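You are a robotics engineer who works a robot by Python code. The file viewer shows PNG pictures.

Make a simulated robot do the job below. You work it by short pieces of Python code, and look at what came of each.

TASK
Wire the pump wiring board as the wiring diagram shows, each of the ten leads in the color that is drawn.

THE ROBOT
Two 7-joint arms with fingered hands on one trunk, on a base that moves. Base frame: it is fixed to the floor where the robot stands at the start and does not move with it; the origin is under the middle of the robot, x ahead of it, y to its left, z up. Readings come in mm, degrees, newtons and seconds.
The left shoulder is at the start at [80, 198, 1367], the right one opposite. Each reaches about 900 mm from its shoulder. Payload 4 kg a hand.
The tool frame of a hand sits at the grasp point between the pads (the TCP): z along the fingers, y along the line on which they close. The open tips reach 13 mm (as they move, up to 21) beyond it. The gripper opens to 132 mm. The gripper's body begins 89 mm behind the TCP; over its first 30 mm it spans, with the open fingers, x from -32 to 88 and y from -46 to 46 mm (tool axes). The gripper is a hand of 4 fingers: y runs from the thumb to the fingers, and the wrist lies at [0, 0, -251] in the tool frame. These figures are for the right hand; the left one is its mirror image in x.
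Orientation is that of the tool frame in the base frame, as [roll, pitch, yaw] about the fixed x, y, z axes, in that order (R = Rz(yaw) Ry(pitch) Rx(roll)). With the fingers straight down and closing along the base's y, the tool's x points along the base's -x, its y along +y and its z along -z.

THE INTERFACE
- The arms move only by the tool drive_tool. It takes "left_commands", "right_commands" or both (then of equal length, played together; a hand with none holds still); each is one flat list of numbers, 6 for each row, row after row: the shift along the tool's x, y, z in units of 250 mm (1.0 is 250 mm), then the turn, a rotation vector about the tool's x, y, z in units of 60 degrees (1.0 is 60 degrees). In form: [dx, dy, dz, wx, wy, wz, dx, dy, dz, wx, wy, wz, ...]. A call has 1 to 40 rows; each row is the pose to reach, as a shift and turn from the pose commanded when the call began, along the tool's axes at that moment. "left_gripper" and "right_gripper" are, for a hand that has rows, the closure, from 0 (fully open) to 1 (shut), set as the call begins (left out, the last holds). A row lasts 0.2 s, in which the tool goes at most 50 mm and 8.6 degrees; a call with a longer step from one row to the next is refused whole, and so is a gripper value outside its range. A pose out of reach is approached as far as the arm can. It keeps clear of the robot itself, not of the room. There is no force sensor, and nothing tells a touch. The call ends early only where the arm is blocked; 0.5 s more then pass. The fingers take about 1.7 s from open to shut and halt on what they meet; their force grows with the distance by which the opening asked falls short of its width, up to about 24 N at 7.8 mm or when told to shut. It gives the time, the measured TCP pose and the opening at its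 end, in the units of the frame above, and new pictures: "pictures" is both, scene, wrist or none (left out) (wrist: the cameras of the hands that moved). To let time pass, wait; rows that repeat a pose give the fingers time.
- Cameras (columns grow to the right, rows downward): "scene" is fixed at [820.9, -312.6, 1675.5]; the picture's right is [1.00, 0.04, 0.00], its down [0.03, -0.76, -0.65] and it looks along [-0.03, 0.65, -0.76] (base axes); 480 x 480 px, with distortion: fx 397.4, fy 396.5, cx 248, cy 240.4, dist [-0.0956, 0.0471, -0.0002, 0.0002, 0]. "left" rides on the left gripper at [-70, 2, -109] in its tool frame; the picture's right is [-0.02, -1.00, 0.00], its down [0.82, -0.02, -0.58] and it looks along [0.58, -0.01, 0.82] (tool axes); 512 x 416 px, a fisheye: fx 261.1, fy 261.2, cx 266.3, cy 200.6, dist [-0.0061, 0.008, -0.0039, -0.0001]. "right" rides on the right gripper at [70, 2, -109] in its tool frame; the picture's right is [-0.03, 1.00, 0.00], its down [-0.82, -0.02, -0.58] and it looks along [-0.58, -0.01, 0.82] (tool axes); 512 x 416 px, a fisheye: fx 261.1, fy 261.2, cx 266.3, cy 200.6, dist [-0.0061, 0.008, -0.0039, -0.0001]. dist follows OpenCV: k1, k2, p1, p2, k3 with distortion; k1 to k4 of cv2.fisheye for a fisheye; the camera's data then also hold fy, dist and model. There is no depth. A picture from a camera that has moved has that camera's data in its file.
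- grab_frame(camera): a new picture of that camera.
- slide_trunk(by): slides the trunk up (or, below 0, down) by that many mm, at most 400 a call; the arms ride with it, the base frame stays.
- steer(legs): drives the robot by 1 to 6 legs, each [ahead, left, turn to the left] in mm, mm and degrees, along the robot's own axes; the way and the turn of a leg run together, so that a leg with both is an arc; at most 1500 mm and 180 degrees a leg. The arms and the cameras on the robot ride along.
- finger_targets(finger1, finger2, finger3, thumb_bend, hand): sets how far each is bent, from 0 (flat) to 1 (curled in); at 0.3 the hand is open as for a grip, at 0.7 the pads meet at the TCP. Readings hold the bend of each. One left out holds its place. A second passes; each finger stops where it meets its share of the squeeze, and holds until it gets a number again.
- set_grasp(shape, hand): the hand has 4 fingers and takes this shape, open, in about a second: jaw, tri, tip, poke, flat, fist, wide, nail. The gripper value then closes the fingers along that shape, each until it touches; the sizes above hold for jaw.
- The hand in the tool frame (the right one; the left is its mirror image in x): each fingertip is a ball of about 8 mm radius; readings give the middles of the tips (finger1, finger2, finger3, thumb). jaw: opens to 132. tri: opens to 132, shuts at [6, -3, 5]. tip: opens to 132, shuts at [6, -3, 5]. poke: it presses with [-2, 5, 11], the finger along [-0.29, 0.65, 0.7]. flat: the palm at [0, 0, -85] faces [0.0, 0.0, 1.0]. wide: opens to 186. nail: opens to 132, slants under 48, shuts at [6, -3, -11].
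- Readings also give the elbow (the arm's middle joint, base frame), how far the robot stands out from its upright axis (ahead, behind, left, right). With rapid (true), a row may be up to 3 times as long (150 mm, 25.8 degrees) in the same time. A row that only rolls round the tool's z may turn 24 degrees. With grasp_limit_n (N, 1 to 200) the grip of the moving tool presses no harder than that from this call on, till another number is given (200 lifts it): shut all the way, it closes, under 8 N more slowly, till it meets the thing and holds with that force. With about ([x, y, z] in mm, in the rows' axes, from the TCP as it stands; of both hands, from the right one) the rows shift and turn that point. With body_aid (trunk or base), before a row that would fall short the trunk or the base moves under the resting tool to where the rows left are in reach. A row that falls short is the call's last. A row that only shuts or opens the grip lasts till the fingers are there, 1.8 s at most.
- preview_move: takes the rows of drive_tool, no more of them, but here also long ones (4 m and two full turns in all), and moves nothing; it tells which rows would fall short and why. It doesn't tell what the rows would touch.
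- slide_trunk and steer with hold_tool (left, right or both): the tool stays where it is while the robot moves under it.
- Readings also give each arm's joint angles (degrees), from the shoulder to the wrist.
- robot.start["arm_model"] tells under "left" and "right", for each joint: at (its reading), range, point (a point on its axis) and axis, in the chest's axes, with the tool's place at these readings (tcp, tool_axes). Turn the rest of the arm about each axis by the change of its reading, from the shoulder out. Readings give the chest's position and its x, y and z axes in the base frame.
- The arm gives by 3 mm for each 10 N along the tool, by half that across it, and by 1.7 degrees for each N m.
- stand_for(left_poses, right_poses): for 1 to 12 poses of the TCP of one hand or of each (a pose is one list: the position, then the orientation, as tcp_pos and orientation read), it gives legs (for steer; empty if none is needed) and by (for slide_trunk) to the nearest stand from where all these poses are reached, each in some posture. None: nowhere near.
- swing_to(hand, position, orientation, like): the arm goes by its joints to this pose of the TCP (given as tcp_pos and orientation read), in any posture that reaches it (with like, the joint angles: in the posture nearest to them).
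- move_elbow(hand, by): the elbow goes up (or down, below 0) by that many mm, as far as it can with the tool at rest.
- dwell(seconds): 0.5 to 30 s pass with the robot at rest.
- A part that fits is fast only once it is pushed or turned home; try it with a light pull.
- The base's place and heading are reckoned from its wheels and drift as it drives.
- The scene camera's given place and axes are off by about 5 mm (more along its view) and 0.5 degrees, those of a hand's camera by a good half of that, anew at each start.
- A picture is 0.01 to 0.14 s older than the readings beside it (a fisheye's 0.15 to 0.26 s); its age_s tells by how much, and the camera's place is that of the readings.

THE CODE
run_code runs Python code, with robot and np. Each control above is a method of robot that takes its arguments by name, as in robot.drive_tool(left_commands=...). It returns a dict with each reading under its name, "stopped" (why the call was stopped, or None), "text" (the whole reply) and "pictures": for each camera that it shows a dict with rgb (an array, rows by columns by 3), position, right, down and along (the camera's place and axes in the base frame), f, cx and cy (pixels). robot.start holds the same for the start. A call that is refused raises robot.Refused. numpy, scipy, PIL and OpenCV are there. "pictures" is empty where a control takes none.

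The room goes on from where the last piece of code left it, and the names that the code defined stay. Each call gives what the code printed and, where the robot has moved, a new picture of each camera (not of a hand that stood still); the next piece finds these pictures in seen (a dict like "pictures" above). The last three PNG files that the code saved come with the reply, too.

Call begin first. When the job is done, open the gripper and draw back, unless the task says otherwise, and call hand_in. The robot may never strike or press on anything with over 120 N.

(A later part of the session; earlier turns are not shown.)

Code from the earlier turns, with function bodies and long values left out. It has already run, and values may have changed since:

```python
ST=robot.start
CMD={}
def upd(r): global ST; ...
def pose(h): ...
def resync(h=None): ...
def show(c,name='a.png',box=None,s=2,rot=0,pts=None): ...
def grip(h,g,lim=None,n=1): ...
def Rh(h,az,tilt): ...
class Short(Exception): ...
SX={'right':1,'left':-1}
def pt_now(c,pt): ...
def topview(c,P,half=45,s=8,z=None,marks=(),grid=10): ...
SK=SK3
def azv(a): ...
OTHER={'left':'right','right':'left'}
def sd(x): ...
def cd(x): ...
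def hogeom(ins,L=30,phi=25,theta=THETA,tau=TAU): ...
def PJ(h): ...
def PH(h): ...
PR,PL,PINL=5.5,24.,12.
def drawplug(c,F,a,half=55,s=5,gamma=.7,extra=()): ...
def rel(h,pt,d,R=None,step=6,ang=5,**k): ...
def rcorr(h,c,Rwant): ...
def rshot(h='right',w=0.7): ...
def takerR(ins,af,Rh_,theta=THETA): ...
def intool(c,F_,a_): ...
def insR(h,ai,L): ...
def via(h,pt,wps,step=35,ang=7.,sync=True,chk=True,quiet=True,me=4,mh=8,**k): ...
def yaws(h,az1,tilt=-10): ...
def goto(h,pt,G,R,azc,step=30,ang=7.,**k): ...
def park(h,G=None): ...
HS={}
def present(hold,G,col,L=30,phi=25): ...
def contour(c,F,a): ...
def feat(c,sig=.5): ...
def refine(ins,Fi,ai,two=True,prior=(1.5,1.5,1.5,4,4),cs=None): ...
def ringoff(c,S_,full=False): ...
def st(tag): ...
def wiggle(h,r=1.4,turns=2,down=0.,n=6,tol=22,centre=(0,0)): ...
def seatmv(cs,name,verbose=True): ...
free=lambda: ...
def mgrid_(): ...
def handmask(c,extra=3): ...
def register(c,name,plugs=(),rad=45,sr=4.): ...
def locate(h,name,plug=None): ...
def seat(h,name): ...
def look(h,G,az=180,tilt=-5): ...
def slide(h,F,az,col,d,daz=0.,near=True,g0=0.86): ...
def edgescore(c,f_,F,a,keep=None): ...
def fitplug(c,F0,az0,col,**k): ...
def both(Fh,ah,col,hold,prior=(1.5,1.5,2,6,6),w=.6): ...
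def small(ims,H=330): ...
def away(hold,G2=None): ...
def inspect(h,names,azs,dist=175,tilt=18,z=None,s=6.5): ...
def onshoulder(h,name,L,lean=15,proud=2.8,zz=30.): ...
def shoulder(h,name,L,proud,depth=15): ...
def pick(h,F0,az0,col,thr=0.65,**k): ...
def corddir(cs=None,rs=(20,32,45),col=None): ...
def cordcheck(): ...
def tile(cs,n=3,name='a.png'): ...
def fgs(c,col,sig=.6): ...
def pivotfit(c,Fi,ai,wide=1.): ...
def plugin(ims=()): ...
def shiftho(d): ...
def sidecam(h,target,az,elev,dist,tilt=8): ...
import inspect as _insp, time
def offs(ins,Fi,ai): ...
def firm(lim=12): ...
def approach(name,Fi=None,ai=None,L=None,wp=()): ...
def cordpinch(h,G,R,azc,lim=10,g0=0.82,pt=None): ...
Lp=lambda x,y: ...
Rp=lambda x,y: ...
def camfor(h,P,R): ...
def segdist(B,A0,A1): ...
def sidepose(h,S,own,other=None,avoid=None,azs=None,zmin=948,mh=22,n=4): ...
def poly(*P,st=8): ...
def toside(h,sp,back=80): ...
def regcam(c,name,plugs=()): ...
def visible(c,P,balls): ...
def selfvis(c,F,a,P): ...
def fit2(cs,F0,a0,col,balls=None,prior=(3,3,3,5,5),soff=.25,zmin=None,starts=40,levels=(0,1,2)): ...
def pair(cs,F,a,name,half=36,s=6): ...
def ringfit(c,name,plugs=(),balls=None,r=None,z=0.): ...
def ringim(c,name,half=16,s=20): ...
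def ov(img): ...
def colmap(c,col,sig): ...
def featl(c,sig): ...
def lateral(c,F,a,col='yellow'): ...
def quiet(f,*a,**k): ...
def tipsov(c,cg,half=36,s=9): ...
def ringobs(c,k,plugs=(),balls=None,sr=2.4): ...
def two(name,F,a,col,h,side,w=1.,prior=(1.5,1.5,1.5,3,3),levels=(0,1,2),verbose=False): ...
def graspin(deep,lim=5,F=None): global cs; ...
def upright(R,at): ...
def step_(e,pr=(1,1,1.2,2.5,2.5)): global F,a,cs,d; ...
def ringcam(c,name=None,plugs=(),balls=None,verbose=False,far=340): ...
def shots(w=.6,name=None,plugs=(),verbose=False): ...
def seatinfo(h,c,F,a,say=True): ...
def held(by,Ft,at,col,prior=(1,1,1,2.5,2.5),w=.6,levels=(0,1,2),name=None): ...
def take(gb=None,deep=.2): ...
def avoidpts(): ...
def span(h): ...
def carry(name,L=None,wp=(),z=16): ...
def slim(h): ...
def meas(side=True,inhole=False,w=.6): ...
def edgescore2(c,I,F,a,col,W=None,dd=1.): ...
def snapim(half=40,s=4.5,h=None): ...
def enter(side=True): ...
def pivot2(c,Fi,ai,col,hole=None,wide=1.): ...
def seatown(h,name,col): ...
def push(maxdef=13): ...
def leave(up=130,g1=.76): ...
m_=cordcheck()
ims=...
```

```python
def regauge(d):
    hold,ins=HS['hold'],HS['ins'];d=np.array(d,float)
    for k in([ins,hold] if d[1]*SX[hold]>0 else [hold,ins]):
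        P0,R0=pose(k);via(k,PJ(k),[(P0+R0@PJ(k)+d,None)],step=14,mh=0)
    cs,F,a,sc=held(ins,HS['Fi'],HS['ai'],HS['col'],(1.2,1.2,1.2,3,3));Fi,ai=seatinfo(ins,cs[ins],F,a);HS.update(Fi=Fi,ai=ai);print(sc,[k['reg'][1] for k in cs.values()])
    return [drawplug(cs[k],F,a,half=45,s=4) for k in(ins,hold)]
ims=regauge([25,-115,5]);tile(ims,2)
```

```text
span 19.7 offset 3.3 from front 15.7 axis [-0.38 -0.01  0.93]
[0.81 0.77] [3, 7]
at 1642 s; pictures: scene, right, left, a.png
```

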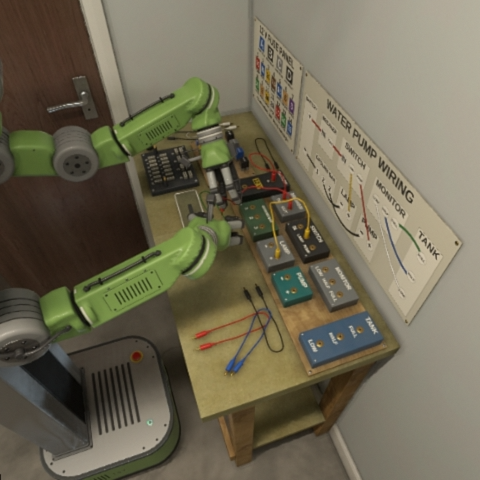

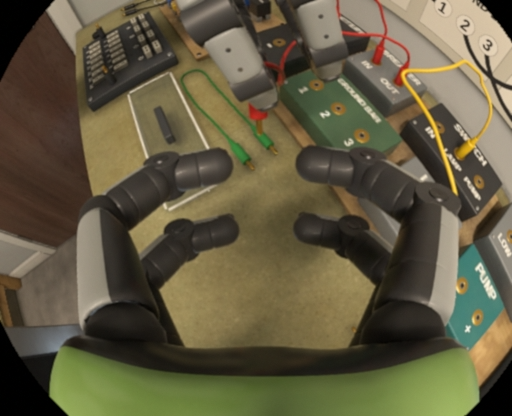

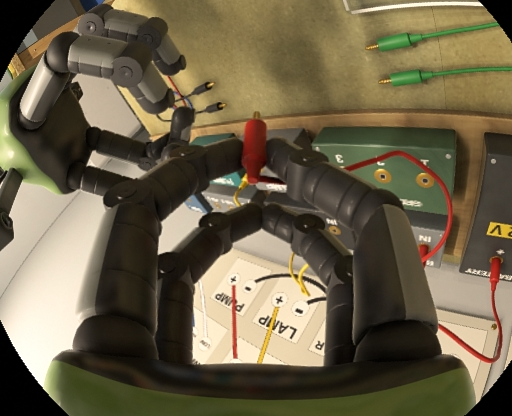

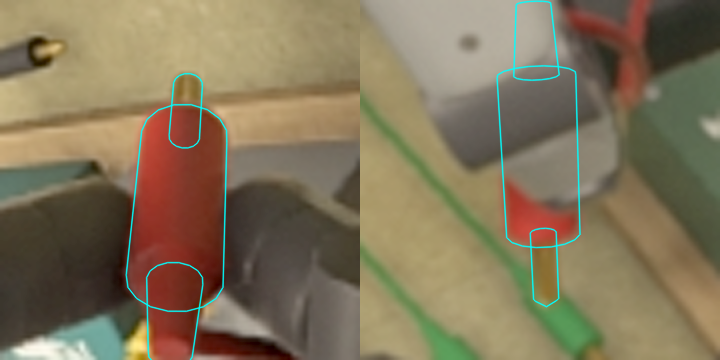

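```python
def giveback():
    hold,ins,col=HS['hold'],HS['ins'],HS['col'];resync();Fh=np.array([11.3*SX[hold],-.5,-6.6]);grip(hold,0.84,lim=200)
    for it in range(3):
        cs,F,a,sc=held(ins,HS['Fi'],HS['ai'],col,(1.2,1.2,1.2,3,3),levels=(1,2));Fi,ai=seatinfo(ins,cs[ins],F,a);HS.update(Fi=Fi,ai=ai);e=F-pt_now(cs[hold],Fh);print('  e',e.round(1))
        if np.linalg.norm(e)<1.2: break
        z=CMD[hold][1][:,2]
        if it==0: rel(hold,Fh,e-z*14+a*2,step=8);rel(hold,Fh,z*14-a*2,step=3)
        else: rel(hold,Fh,e*.7,step=2)
    grip(hold,1.0,lim=5);grip(hold,1.0);print('holder span',span(hold))
    if span(hold)<17: raise Short()
    Fh,ah=intool(cs[hold],F,a);grip(ins,0.84,lim=200);HS.update(Fh=Fh,ah=ah)
def retake(gb=None,deep=-.2):
    hold,ins,col=HS['hold'],HS['ins'],HS['col'];Fh,ah=HS['Fh'],HS['ah'];pt=PJ(ins)+np.array([SX[ins]*deep,0,0]);Rt2=CMD[ins][1]
    for it in range(6):
        cs,Ff,af,sc=held(hold,Fh,ah,col,(1.2,1.2,1.2,3,3) if it==0 else (.6,.6,.6,2,2),levels=(0,1,2) if it==0 else (1,2));Fh,ah=intool(cs[hold],Ff,af)
        if it==0: gb=gb or float(np.clip((Fh-PH(hold))@ah+10.3,17.3,19.5));ex=Rt2[:,0]*SX[ins];ex=ex-af*(ex@af);ex/=np.linalg.norm(ex)
        e=Ff-af*gb-pt_now(cs[ins],pt);print('  off %.1f side %.1f along %.1f'%(e@ex,e@Rt2[:,1],e@af),sc,[k['reg'][1] for k in cs.values()],Fh.round(1))
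        if abs(e@ex)<.5 and np.linalg.norm(e)<1.5 or it==5: break
        rel(ins,pt,e*(.85 if it==0 else .6),step=2)
    HS.update(cs=cs,Ff=Ff,af=af,Fh=Fh,ah=ah);return [drawplug(cs[k],Ff,af,half=45,s=5,extra=[pt_now(cs[ins],pt)]) for k in(ins,hold)]+[tipsov(cs[hold],cs[ins],45,5)]
giveback();pt=PJ('left');ims=retake();tile(ims,3)
```

```text
span 19.7 offset 3.6 from front 15.5 axis [-0.37 -0.01  0.93]
  e [ 18.5  38.5 -13.4]
span 19.7 offset 3.3 from front 15.4 axis [-0.36 -0.03  0.93]
  e [ 1.2 -0.1 -0.9]
span 19.7 offset 3.7 from front 15.1 axis [-0.37 -0.02  0.93]
  e [-0.8  0.7  0.2]
holder span 23.299999999999997
  off 3.9 side 1.5 along -2.9 [0.58 0.91] [2, 5] [12.3 -1.4 -6.1]
  off 1.0 side -0.0 along 0.1 [0.65 0.91] [2, 5] [12.3 -1.6 -6.1]
  off 0.8 side 0.6 along -0.5 [0.65 0.95] [2, 4] [12.2 -1.5 -6. ]
  off 0.7 side 0.5 along -0.4 [0.63 0.93] [2, 4] [12.2 -1.4 -5.9]
  off 1.1 side 0.4 along -0.5 [0.66 0.88] [2, 4] [12.2 -1.3 -5.8]
  off -0.5 side -0.3 along 1.0 [0.65 0.89] [2, 4] [12.1 -1.3 -5.8]
at 1661 s; pictures: scene, right, left, a.png
```

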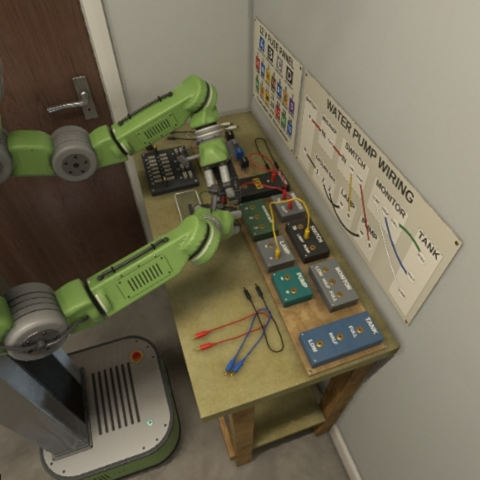

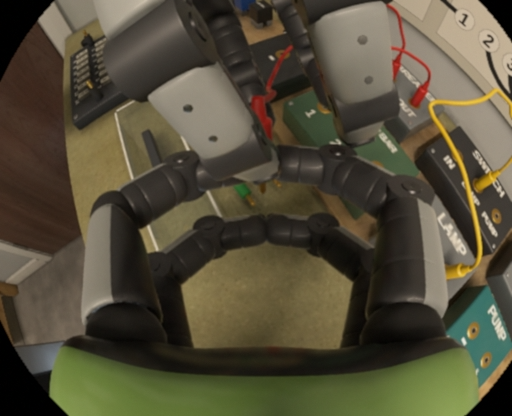

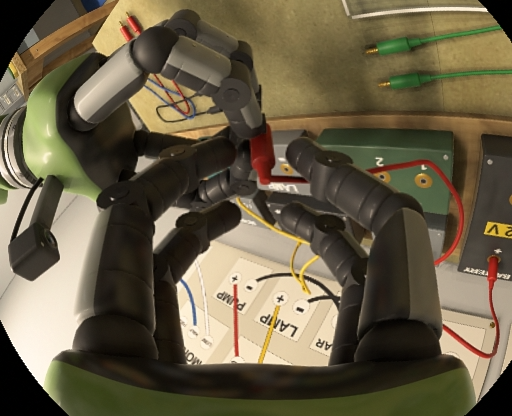

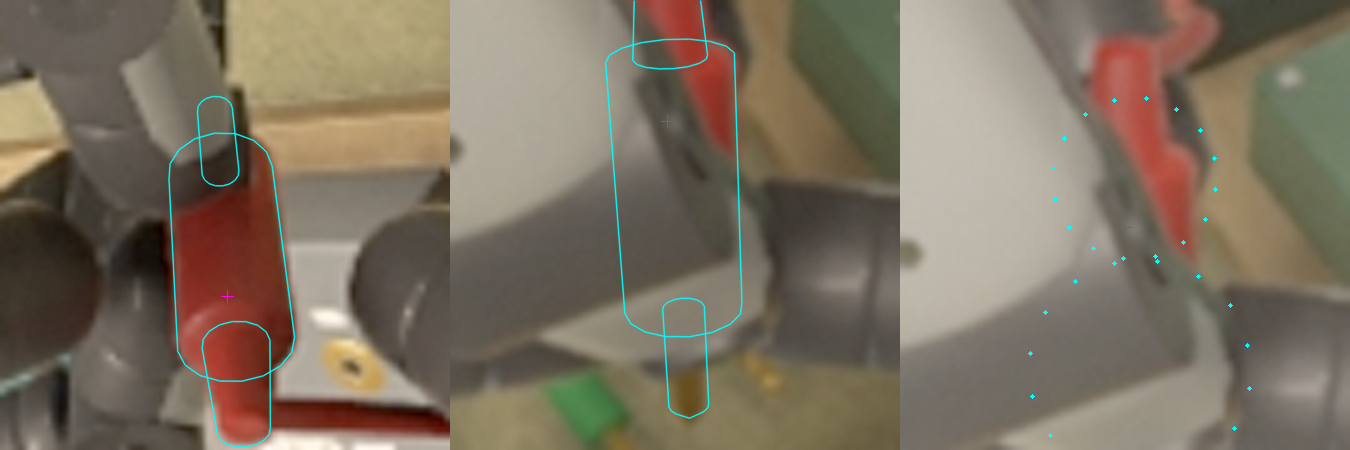

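```python
exec(_insp.getsource(ringcam).replace("if k in DONE and k!=name or np","if np").replace("o[2]/(.12","o[2]*(.7 if k in DONE and k!=name else 1)/(.12"))
def closeon():
    hold,ins,col=HS['hold'],HS['ins'],HS['col'];cs,Ff,af=HS['cs'],HS['Ff'],HS['af'];Ft2,at2=intool(cs[ins],Ff,af)
    grip(ins,.9,lim=6);grip(ins,1.0,lim=6);grip(ins,1.0);grip(ins,1.0,lim=12,n=2)
    if span(ins)<17: print('span',span(ins));raise Short()
    grip(hold,0.80,lim=200);rel(hold,PH(hold),-CMD[hold][1][:,2]*45+af*12,step=10);grip(ins,1.0,lim=24,n=3)
    cs,F,a,sc=held(ins,Ft2*[1,0,1],at2,col,(1.5,1.5,1.5,4,4));Fi,ai=seatinfo(ins,cs[ins],F,a);HS.update(Fi=Fi,ai=ai);print(sc,[k['reg'][1] for k in cs.values()])
    ims=[drawplug(cs[k],F,a,half=45,s=4) for k in(ins,hold)]
    if span(ins)<16: tile(ims);raise Short()
    return ims
ims=closeon();tile(ims,2)
```

```text
span 20.6 offset -0.5 from front 17.5 axis [-0.38  0.02  0.92]
[0.83 0.77] [4, 9]
at 1670 s; pictures: scene, right, left, a.png
```

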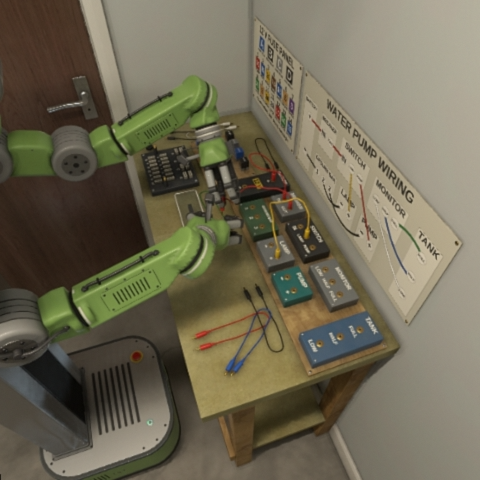

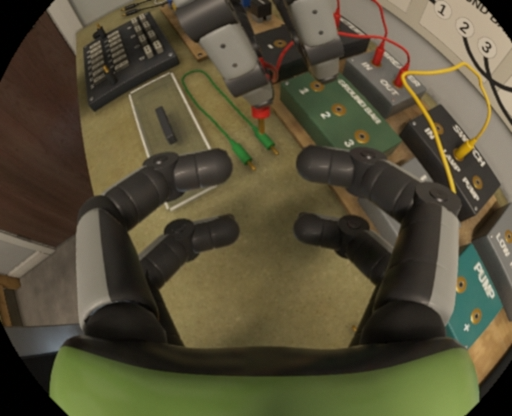

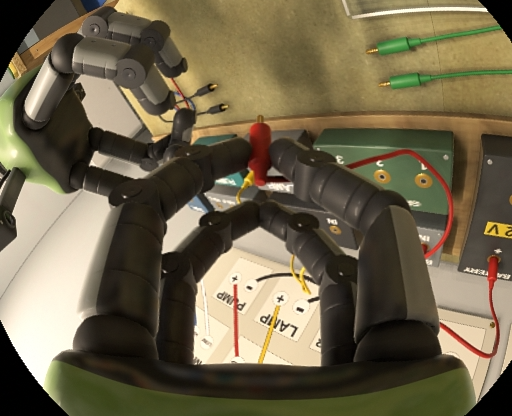

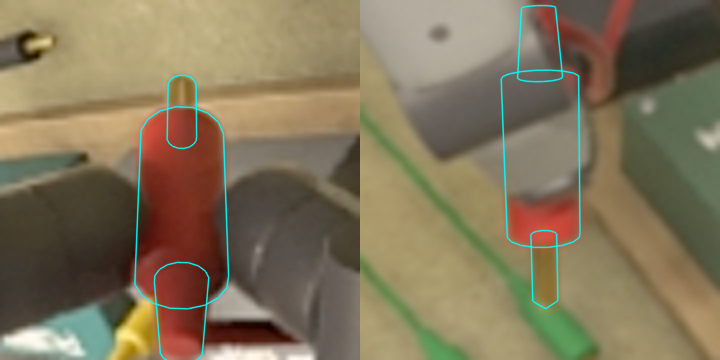

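```python
away('right',np.array([150,230,1030.]));slim('right')
im=carry('SwIN',wp=[[230,420,985],[355,410,965]]);tile([im])
```

```text
hover [ 0.06 -0.4  16.51] fit 0.81 [ 1.71  1.47  0.24  0.25 -0.03] span 19.5
at 1686 s; pictures: scene, right, left, a.png
```

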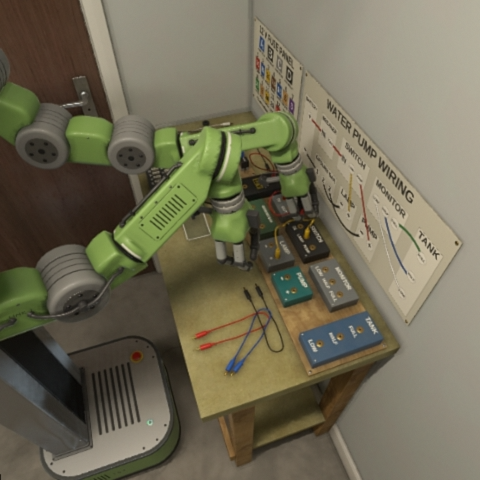

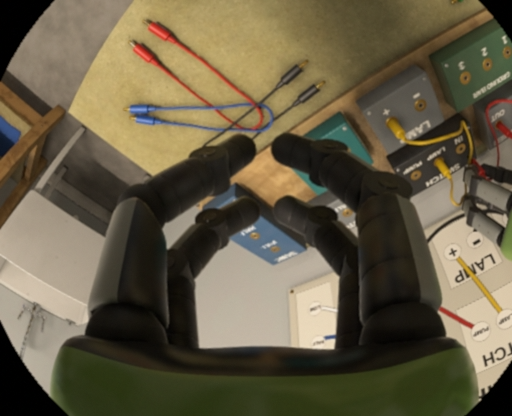

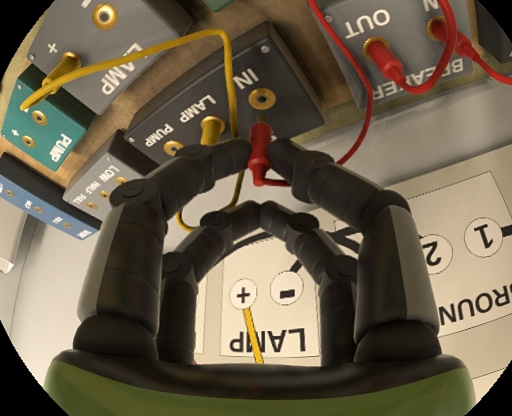

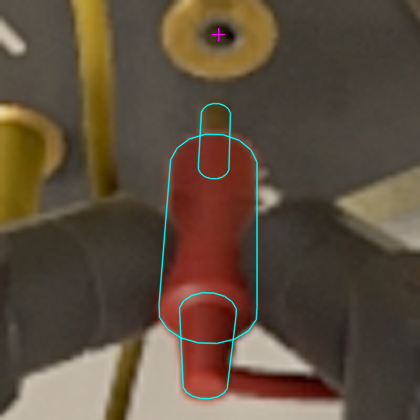

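```python
ims=enter(False);tile(ims,3)
if HS['good']: ims+=push();tile(ims,4)
```

```text
tip [ 0.3 -0.3 16.6]  tilt [1.6 0.8] err [-0.9  1.3  0.8] fit 0.68 n [12] span 19.5 offset -0.5 from front 17.7 axis [-0.37 -0.    0.93]
 tip [-0.2  0.1  4.1]  tilt [-0.4  1. ] err [-0.3  0.8  0.2] fit 0.78 n [11] span 19.5 offset -0.5 from front 17.6 axis [-0.38 -0.01  0.93]
 tip [ 0.1 -0.1  1.5]  tilt [-0.8  1.2] err [-0.3 -0.3 -0.6] fit 0.74 n [10] span 19.5 offset -0.5 from front 17.6 axis [-0.39 -0.01  0.92]
 tip [-0.4 -0.7 -0.4]  tilt [-1.1  1. ] err [ 0.1 -0.8 -0.5] fit 0.75 n [10] span 19.5 offset -0.6 from front 17.6 axis [-0.39 -0.01  0.92]
 tip [-0.6 -0.6 -0.4]  tilt [-1.5  1.1] err [-0.1 -1.2 -0.5] fit 0.75 n [10] span 19.5 offset -0.6 from front 17.6 axis [-0.39 -0.01  0.92]
 tip [ 0.  -0.3  0.7]  tilt [-1.1  1.4] err [-1.9 -1.5  0.6] fit 0.74 n [10] span 19.5 offset -0.6 from front 17.5 axis [-0.39 -0.01  0.92]
 tip [ 0.9  0.8 -0.7]  tilt [-1.3  1.5] err [0.6 0.5 0.5] fit 0.72 n [10] span 19.5 offset -0.6 from front 17.5 axis [-0.39 -0.01  0.92]
 tip [-0.4  0.3 -0.8]  tilt [-1.4  1.2] err [0.6 0.3 0.8] fit 0.74 n [10] span 19.5 offset -0.6 from front 17.5 axis [-0.39 -0.01  0.92]
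 tip [ 0.1 -0.4 -1.6]  tilt [-1.3  1.4] err [-0.3 -0.7  0.6] fit 0.72 n [10] span 19.5 offset -0.6 from front 17.5 axis [-0.39 -0.01  0.92]
 tip [ 0.2 -0.2 -2.7]  tilt [-1.2  1. ] err [-0.2 -1.8  0.9] fit 0.75 n [10] span 19.5 offset -0.7 from front 17.5 axis [-0.39 -0.01  0.92]
 tip [-0.1  0.1 -3.7]  tilt [-1.9  1.3] err [-0.  -0.6  1.6] fit 0.74 n [10] span 19.5 offset -0.7 from front 17.0 axis [-0.4  -0.    0.92]
 tip [-0.1  0.1 -4.5]  tilt [-1.2  0.6] err [ 0.  -0.4  2.2] fit 0.74 n [10] span 19.5 offset -0.8 from front 17.0 axis [-0.39 -0.    0.92]
 tip [-0.   0.  -6.5]  tilt [-0.   0.2] err [-0.3  0.4  3.1] fit 0.72 n [9] span 19.5 offset -0.9 from front 17.1 axis [-0.37 -0.01  0.93]
 tip [-0.1  0.1 -7.3]  tilt [-2.4  1.5] err [ 0.8 -1.8  3.8] fit 0.72 n [10] span 19.5 offset -0.6 from front 16.8 axis [-0.41 -0.    0.91]
 tip [-0.3  0.2 -7.6]  tilt [-3.  2.] err [ 1.4 -0.8  4.4] fit 0.72 n [9] span 19.5 offset -0.5 from front 16.6 axis [-0.42 -0.    0.91]
 tip [-0.1  0.2 -8.1]  tilt [-0.5  1.3] err [ 0.7 -1.4  6.4] fit 0.70 n [9] span 19.5 offset -0.7 from front 16.4 axis [-0.39 -0.01  0.92]
 tip [ 0.   0.2 -8.7]  tilt [-0.2  1.4] err [ 0.7 -1.   7.7] fit 0.74 n [9] span 19.5 offset -0.7 from front 16.2 axis [-0.38 -0.02  0.92]
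 tip [ -0.4   0.2 -12.7]  tilt [-2.5  0.6] err [ 2.  -0.1  6.6] fit 0.74 n [9] span 19.5 offset -0.5 from front 16.4 axis [-0.41  0.01  0.91]
 tip [ -0.5   0.1 -12.7]  tilt [-2.   0.6] err [ 1.9 -0.1  7.9] fit 0.72 n [9] span 19.5 offset -0.6 from front 16.3 axis [-0.4   0.01  0.91]
SwIN proud -0.1 tilt [-0.1 -0.7] [0.88] 8
at 1714 s; pictures: scene, left, a.png
```

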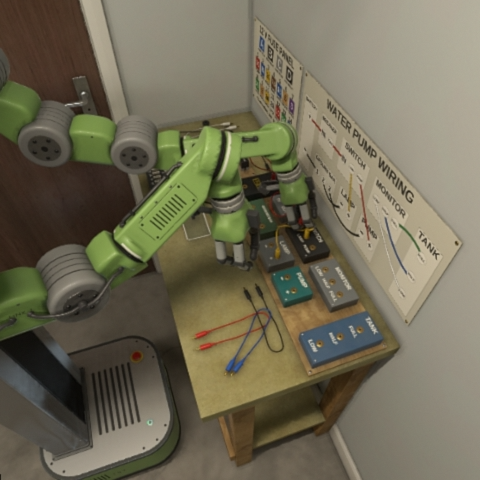

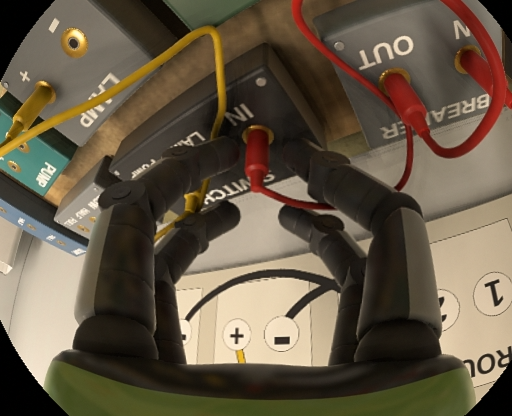

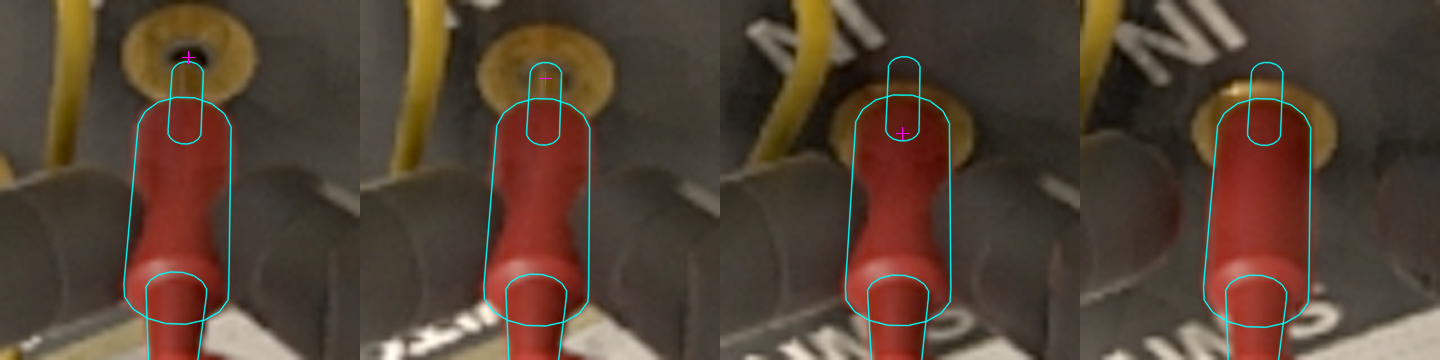

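```python
leave();park('left')
c=look('right',[170,225,975],235);F,az,sc=fitplug(c,np.array([182,252.]),92,'black');print(F,az,sc)
tile([drawplug(c,F,azv(az),half=45,s=5),topview(c,[180,220],90,4)],2)
```

```text
[181.77 251.13 857.35] 94.4557278205392 0.8560513259661333
at 1728 s; pictures: scene, right, left, a.png
```

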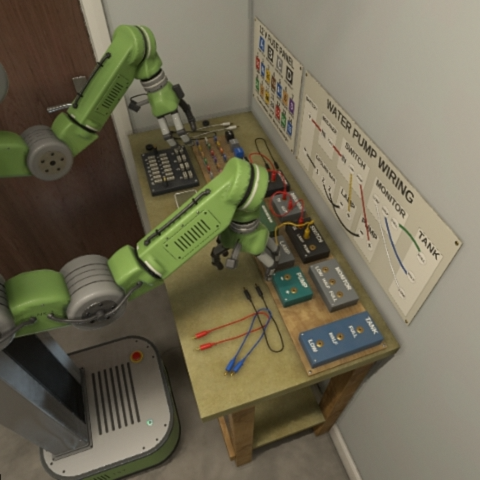

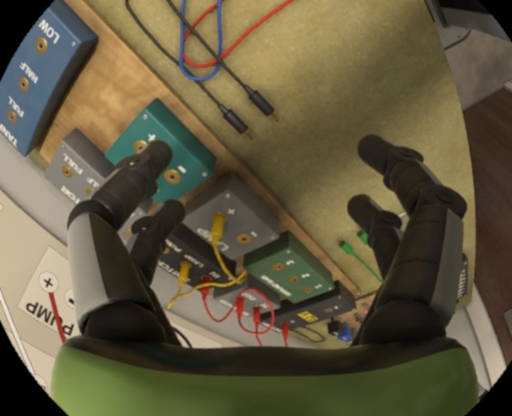

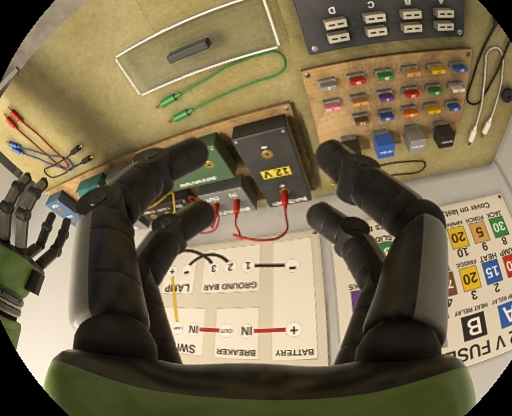

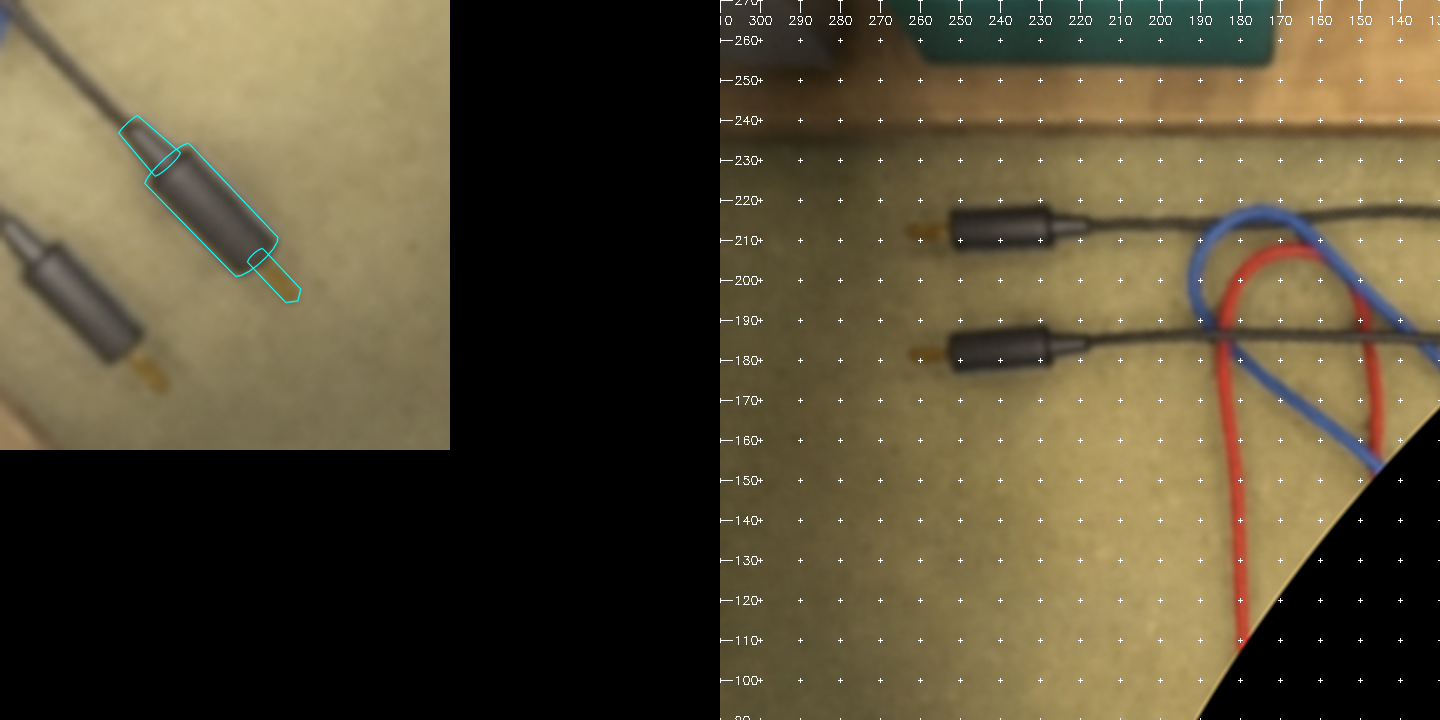

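```python
F1,az1=slide('right',F,az,'black',[[-20,15],[-45,45]],10)
c=look('right',[150,270,975],250);tile([topview(c,[160,240],110,5)])
```

```text
cage [-0.42 -1.46  1.24] [[19.0, 9.1, 5.1], [-17.3, 8.0, 5.3], [-17.9, -4.8, 5.9], [17.8, -10.6, 5.2]]
at 1747 s; pictures: scene, right, a.png
```

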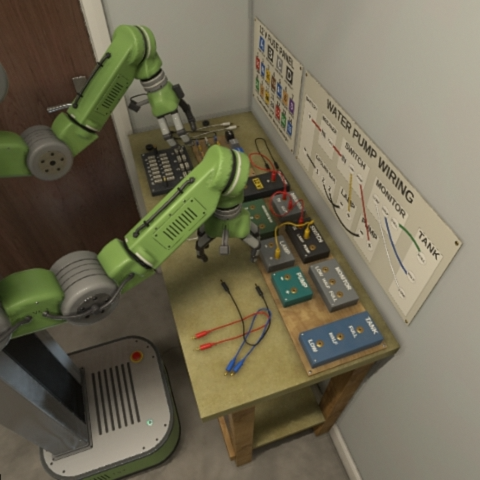

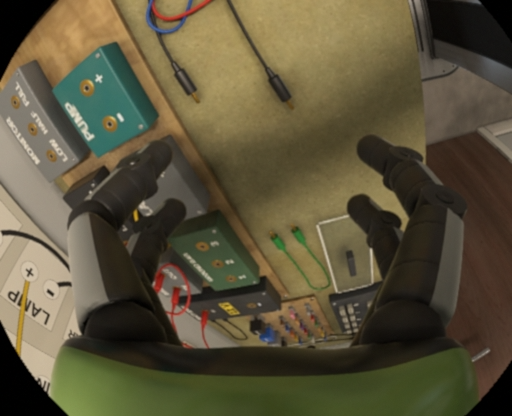

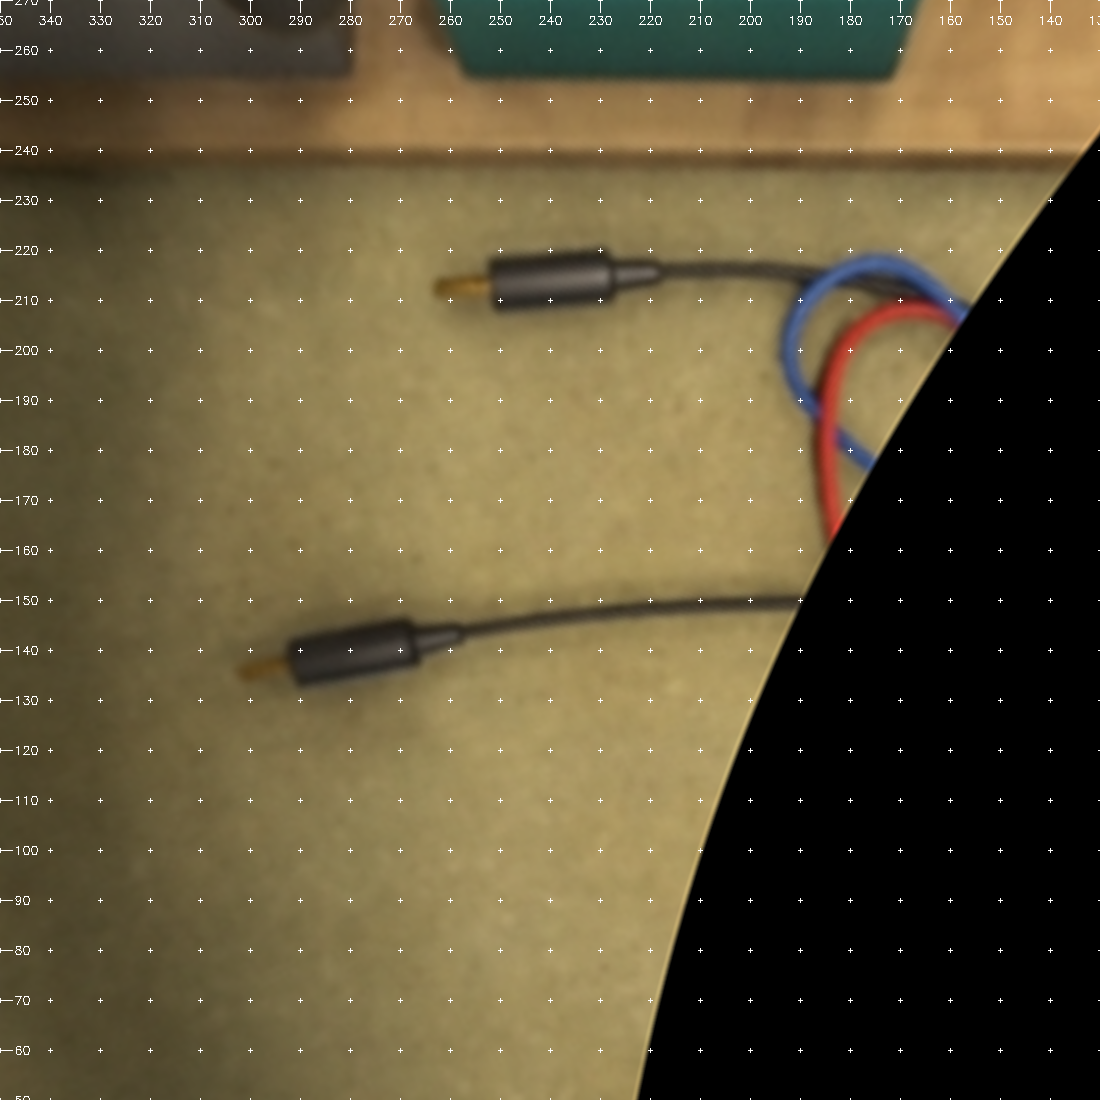

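```python
ims=pick('right',[137.5,291],100,'black',back=6.5)
via('right',PH('right'),[([160,280,1000],None),([200,280,1080],None)],step=14)
c=rshot('right');sc_=robot.grab_frame(camera='scene')['pictures']['scene'];tile(ims+[np.array(show(sc_,None,(170,230,340,400),2.4))],3)
```

```text
plug [136.61 290.21 857.35] 100.2 0.81
above [-0.31  1.13 -0.07] down [ 1.14  0.81 -1.25]
span 21.0 -> 20.0
at 1763 s; pictures: scene, right, a.png
```

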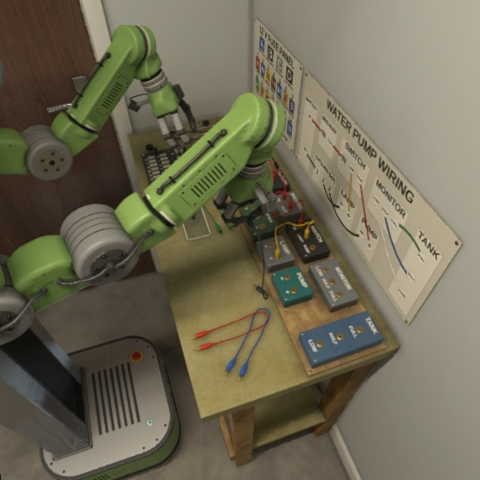

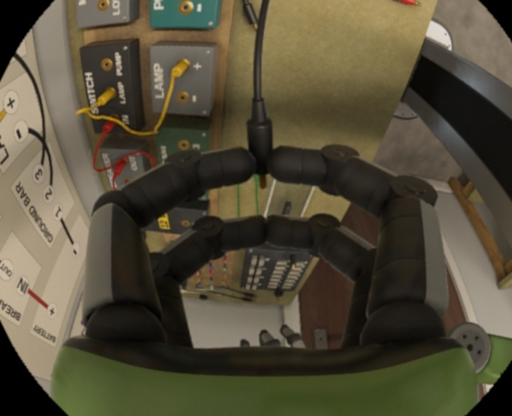

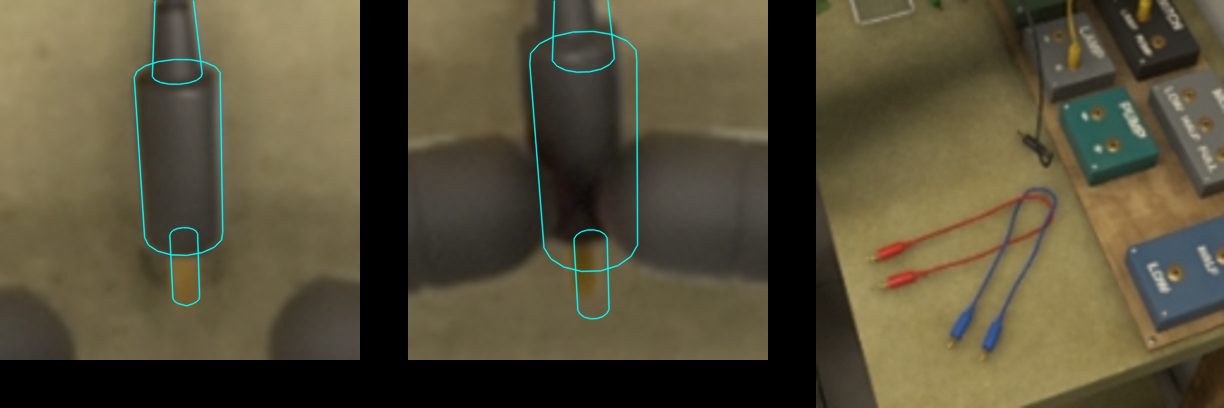

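```python
def present(hold,G,col,L=30,phi=25,mid=True,Fh=None,ah=None):
    ins=OTHER[hold];a,w,p,Rt,Ro=hogeom(ins,L,phi);G=np.array(G,float);azc=SX[hold]*(90-L)
    P0,R0=pose(hold);G0=P0+R0@PH(hold)
    if mid: via(hold,PH(hold),[((G0+G)/2*[1,1,0]+[0,0,G[2]-30],None)],step=15)
    goto(hold,PH(hold),G,Rh(hold,azc,0),azc,step=18,ang=6);via(hold,PH(hold),[(G,Ro)],step=18,ang=6)
    if ST[ins+'_shape']!='jaw': upd(robot.set_grasp(shape='jaw',hand=ins))
    grip(ins,0.80,lim=200)
    goto(ins,PJ(ins),G-a*12-Rt[:,2]*95,Rt,SX[ins]*(180+L));HS.update(hold=hold,ins=ins,col=col,L=L);return gauge()
def gauge():
    hold,ins,col=HS['hold'],HS['ins'],HS['col'];s=SX[hold];P,R=pose(hold);cs,B=shots(.6);P,R=cs[hold]['T'];vs=[cs[hold],cs[ins]]
    Is=[np.concatenate([featl(c,1.),colmap(c,col,1.)[...,None]],-1) for c in vs];cand=[]
    for th in np.arange(-48,20,6.):
        at=np.array([-s*cd(th),0,sd(th)])
        for s0 in(3,5,7,9):
            for z in(-7.5,-5.5):
                F,a=P+R@(np.array([18.*s,-.8,z])+at*s0),R@at;t=0
                for c,I in zip(vs,Is): Pc,_,Wt=contour(c,F,a);W=Wt*visible(c,Pc,B);t+=edgescore2(c,I,F,a,col,W,1.5)/max(W.sum(),8)*(1 if c is vs[0] else .7)
                cand.append((t,F,a))
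    cand.sort(key=lambda t:-t[0]);fits=[fit2(vs,F,a,col,B,(1.5,1.5,1.5,4,4),soff=.35,levels=(1,2),starts=15) for t,F,a in cand[:2]]
    Ff,af,sc,off=max(fits,key=lambda f:f[2].sum());Fh,ah=intool(cs[hold],Ff,af)
    HS.update(cs=cs,Ff=Ff,af=af,Fh=Fh,ah=ah,sc=sc);print('held',sc,Fh,ah,'from front %.1f'%((Fh-PH(hold))@ah),'span %.1f'%span(hold),[k['reg'][1] for k in cs.values()])
    return [drawplug(cs[ins],Ff,af,half=45,s=4.6),drawplug(cs[hold],Ff,af,half=45,s=4.6)]
via('right',PH('right'),[([170,340,1000],None)],step=14)
ims=present('right',[172,410,973],'black',mid=False);tile(ims,2)
```

```text
PREVIEW right 40 right hand would fall short: row 33, 34, 35, 36, 37, 38, 39, 40 (row 33: joint 6, 7 at its end (1 is at the shoulder); short by 1.0 mm and 93.0 degrees; another posture of the arm reaches the last pose; with body_aid the robot looks for a place from which the rows are in reach)
Traceback (most recent call last):
  File "code184", line 24, in <module>
    ims=present('right',[172,410,973],'black',mid=False);tile(ims,2)
  File "code184", line 5, in present
    goto(hold,PH(hold),G,Rh(hold,azc,0),azc,step=18,ang=6);via(hold,PH(hold),[(G,Ro)],step=18,ang=6)
    ~~~~^^^^^^^^^^^^^^^^^^^^^^^^^^^^^^^^^^^^^^^^^^^^^^^^^^
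  File "code61", line 44, in goto
    return via(h,pt,[(G0+(G-G0)*(i+1)/n,r) for i,r in enumerate(ys)]+[(G,R)],step,ang,**k)
  File "code61", line 27, in via
    if chk and not check(h,ps): raise Short()
                                ^^^^^^^^^^^^^
Short
at 1765 s; pictures: scene, right
```

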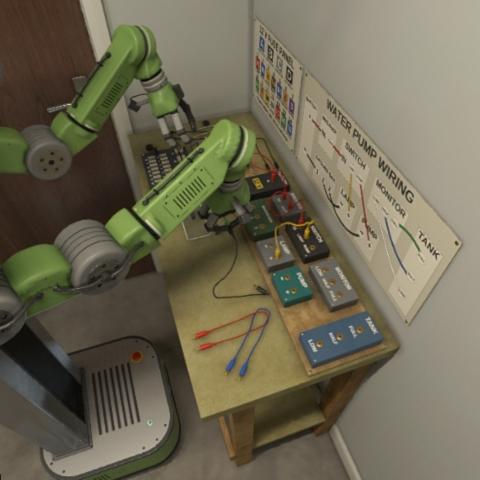

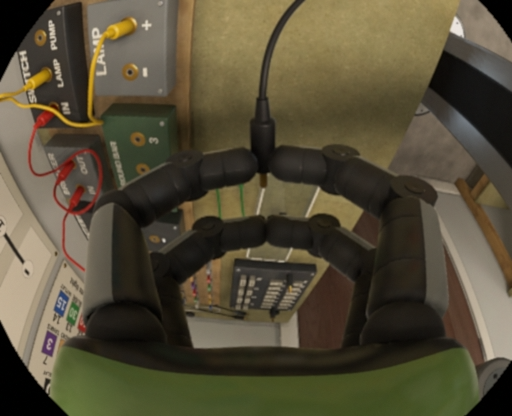

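```python
def goto(h,pt,G,R,azc,step=30,ang=7.,**k):
    "move the point to G while yawing the right way round; azc: final azimuth of the camera side"
    P0,R0=pose(h);G0=P0+R0@pt;ys=yaws(h,azc);n=len(ys)+1;G=np.array(G,float);w=[(G0+(G-G0)*(i+1)/n,r) for i,r in enumerate(ys)]+[(G,R)]
    while len(w)>2: via(h,pt,w[:2],step,ang,**k);w=w[2:]
    return via(h,pt,w,step,ang,**k)
ims=present('right',[172,410,973],'black',mid=False);tile(ims,2)
```

```text
held [0.84 1.13] [11.92 -0.49 -4.19] [-1.    0.   -0.04] from front 5.9 span 18.2 [4, 10]
at 1782 s; pictures: scene, right, left, a.png
```

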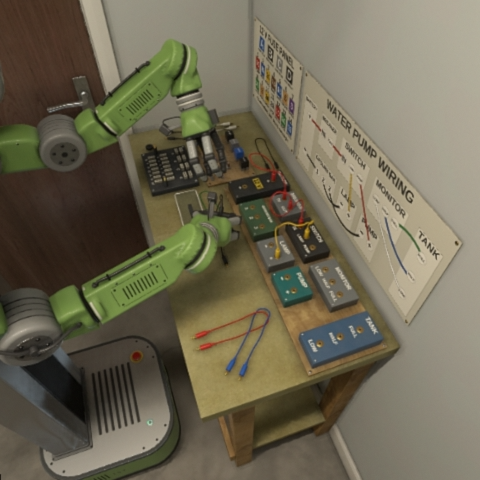

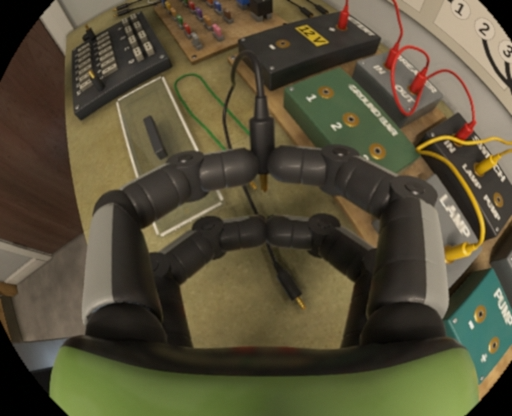

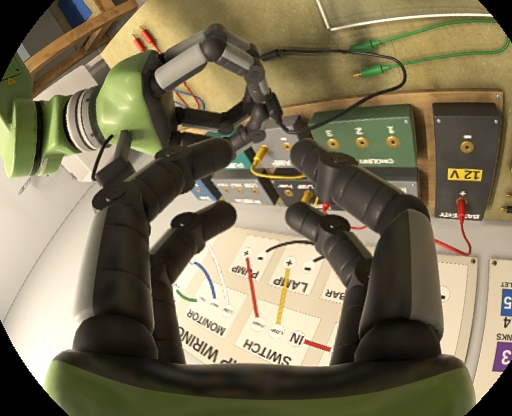

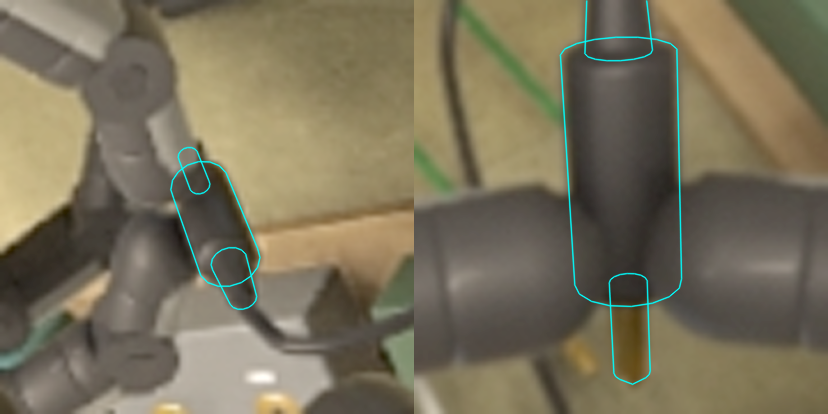

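```python
def take(gb=None,deep=-.2):
    hold,ins,col=HS['hold'],HS['ins'],HS['col'];resync();cs,Ff,af,Fh,ah=[HS[k] for k in('cs','Ff','af','Fh','ah')]
    if 'reg' not in cs[ins]: cs,Ff,af,sc=held(hold,Fh,ah,col,(1.5,1.5,1.5,3,3));Fh,ah=intool(cs[hold],Ff,af)
    gb=gb or float(np.clip((Fh-PH(hold))@ah+10.3,17.3,19.5));pt=PJ(ins)+np.array([SX[ins]*deep,0,0])
    Rt2=takerR(ins,af,cs[hold]['T'][1]);Gt=Ff-af*gb-cs[ins]['reg'][0]
    via(ins,pt,[(Gt-Rt2[:,2]*70,Rt2),(Gt-Rt2[:,2]*32,Rt2)],step=14,mh=0)
    cs,Ff,af,sc=held(hold,Fh,ah,col);Fh2,ah2=intool(cs[hold],Ff,af);print('  near',sc,Fh2.round(1),[k['reg'][1] for k in cs.values()])
    if np.linalg.norm(Fh2-Fh)>3.5 or ah2@ah<cd(9):
        print('plug moved in holder',Fh2,ah2,sc);HS.update(cs=cs,Ff=Ff,af=af,Fh=Fh2,ah=ah2);tile([drawplug(cs[k],Ff,af) for k in(ins,hold)]);raise Short()
    Fh,ah=Fh2,ah2;e=Ff-af*gb-pt_now(cs[ins],pt)
    rel(ins,pt,e-Rt2[:,2]*9,rcorr(ins,cs[ins],Rt2),step=6);rel(ins,pt,Rt2[:,2]*8.5,step=3);ex=Rt2[:,0]*SX[ins];ex=ex-af*(ex@af);ex/=np.linalg.norm(ex)
    for it in range(6):
        cs,Ff,af,sc=held(hold,Fh,ah,col,(.6,.6,.6,2,2),levels=(1,2));e=Ff-af*gb-pt_now(cs[ins],pt);print('  off %.1f side %.1f along %.1f'%(e@ex,e@Rt2[:,1],e@af),sc,[k['reg'][1] for k in cs.values()])
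        if abs(e@ex)<.6 and np.linalg.norm(e)<1.5 or it==5: break
        rel(ins,pt,e*.65,step=2)
    im0=drawplug(cs[ins],Ff,af,half=45,s=4,extra=[pt_now(cs[ins],pt)]);HS.update(cs=cs,Ff=Ff,af=af,Fh=Fh,ah=ah)
    if np.linalg.norm(e)>2.5: tile([im0]);raise Short()
    return [im0]+closeon()
ims=take();tile(ims,3)
```

```text
near [0.77 1.05] [11.8 -1.  -3.8] [3, 10]
  off 0.0 side -0.6 along -0.9 [0.6  1.05] [4, 7]
span 19.7 offset -0.6 from front 16.0 axis [-0.37 -0.09  0.92]
[1.19 0.64] [3, 7]
at 1798 s; pictures: scene, right, left, a.png
```

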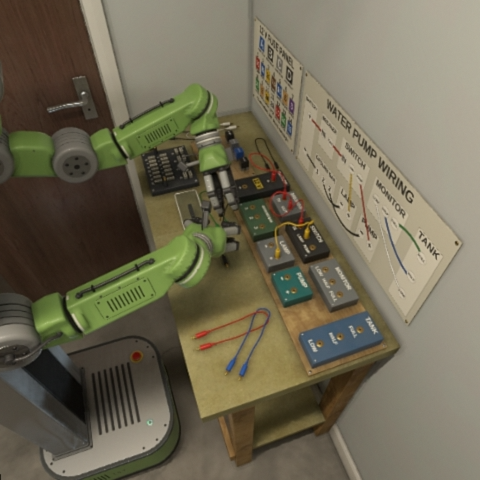

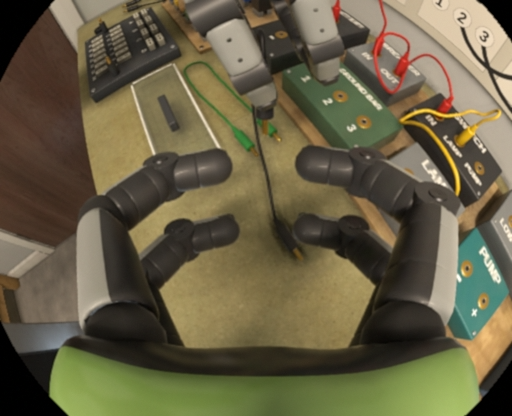

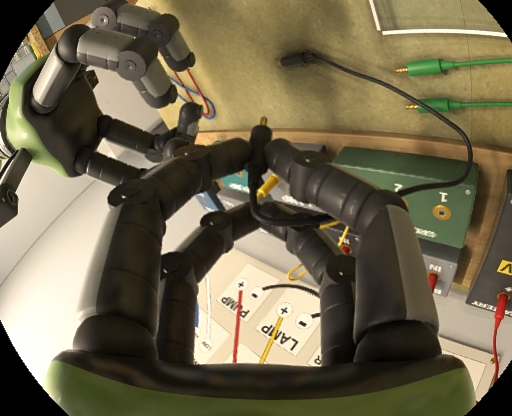

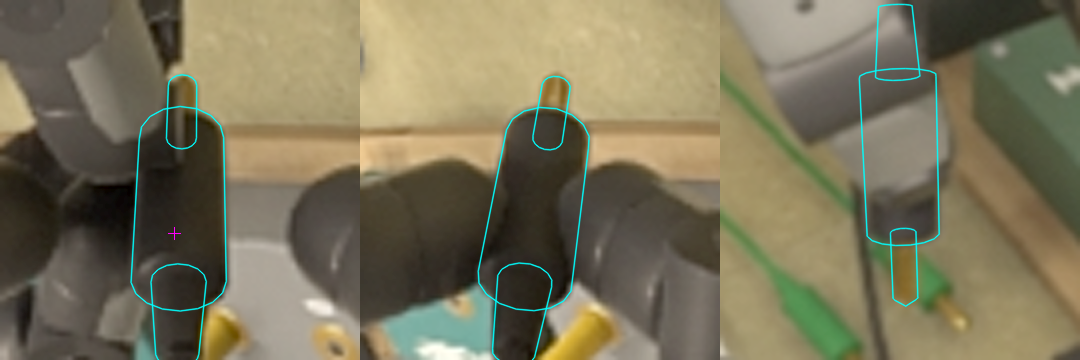

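```python
def carry(name,L=None,wp=(),z=16):
    ins=HS['ins'];Fi,ai=HS['Fi'],HS['ai'];L=SX[ins]*30 if L is None else L;S_=SK[name];tip=Fi+ai*PINL;Ri=insR(ins,ai,L)
    P0,R0=pose(ins);G0=P0+R0@tip;wp=list(wp) or [np.r_[(G0[:2]+S_[:2])/2,max(G0[2],985)]]
    via(ins,tip,[(np.array(w_,float),Ri) for w_ in wp]+[(S_+[0,0,60],Ri),(S_+[0,0,z],Ri)],step=15,ang=5,me=0);HS.update(name=name,Li=L)
    meas(False);im=snapim(50,4.2)
    if span(ins)<16 or HS['sc']<.5: tile([im]);raise Short()
    return im
away('right',np.array([150,230,1030.]));slim('right')
im=carry('G1',wp=[[200,450,975]]);tile([im])
```

```text
tip [-1.6 -0.6 14.6]  tilt [-1.2 -0.4] err [-0.2  2.1 -1.7] fit 0.88 n [10] span 19.7 offset -0.7 from front 15.9 axis [-0.39 -0.07  0.92]
at 1812 s; pictures: scene, right, left, a.png
```

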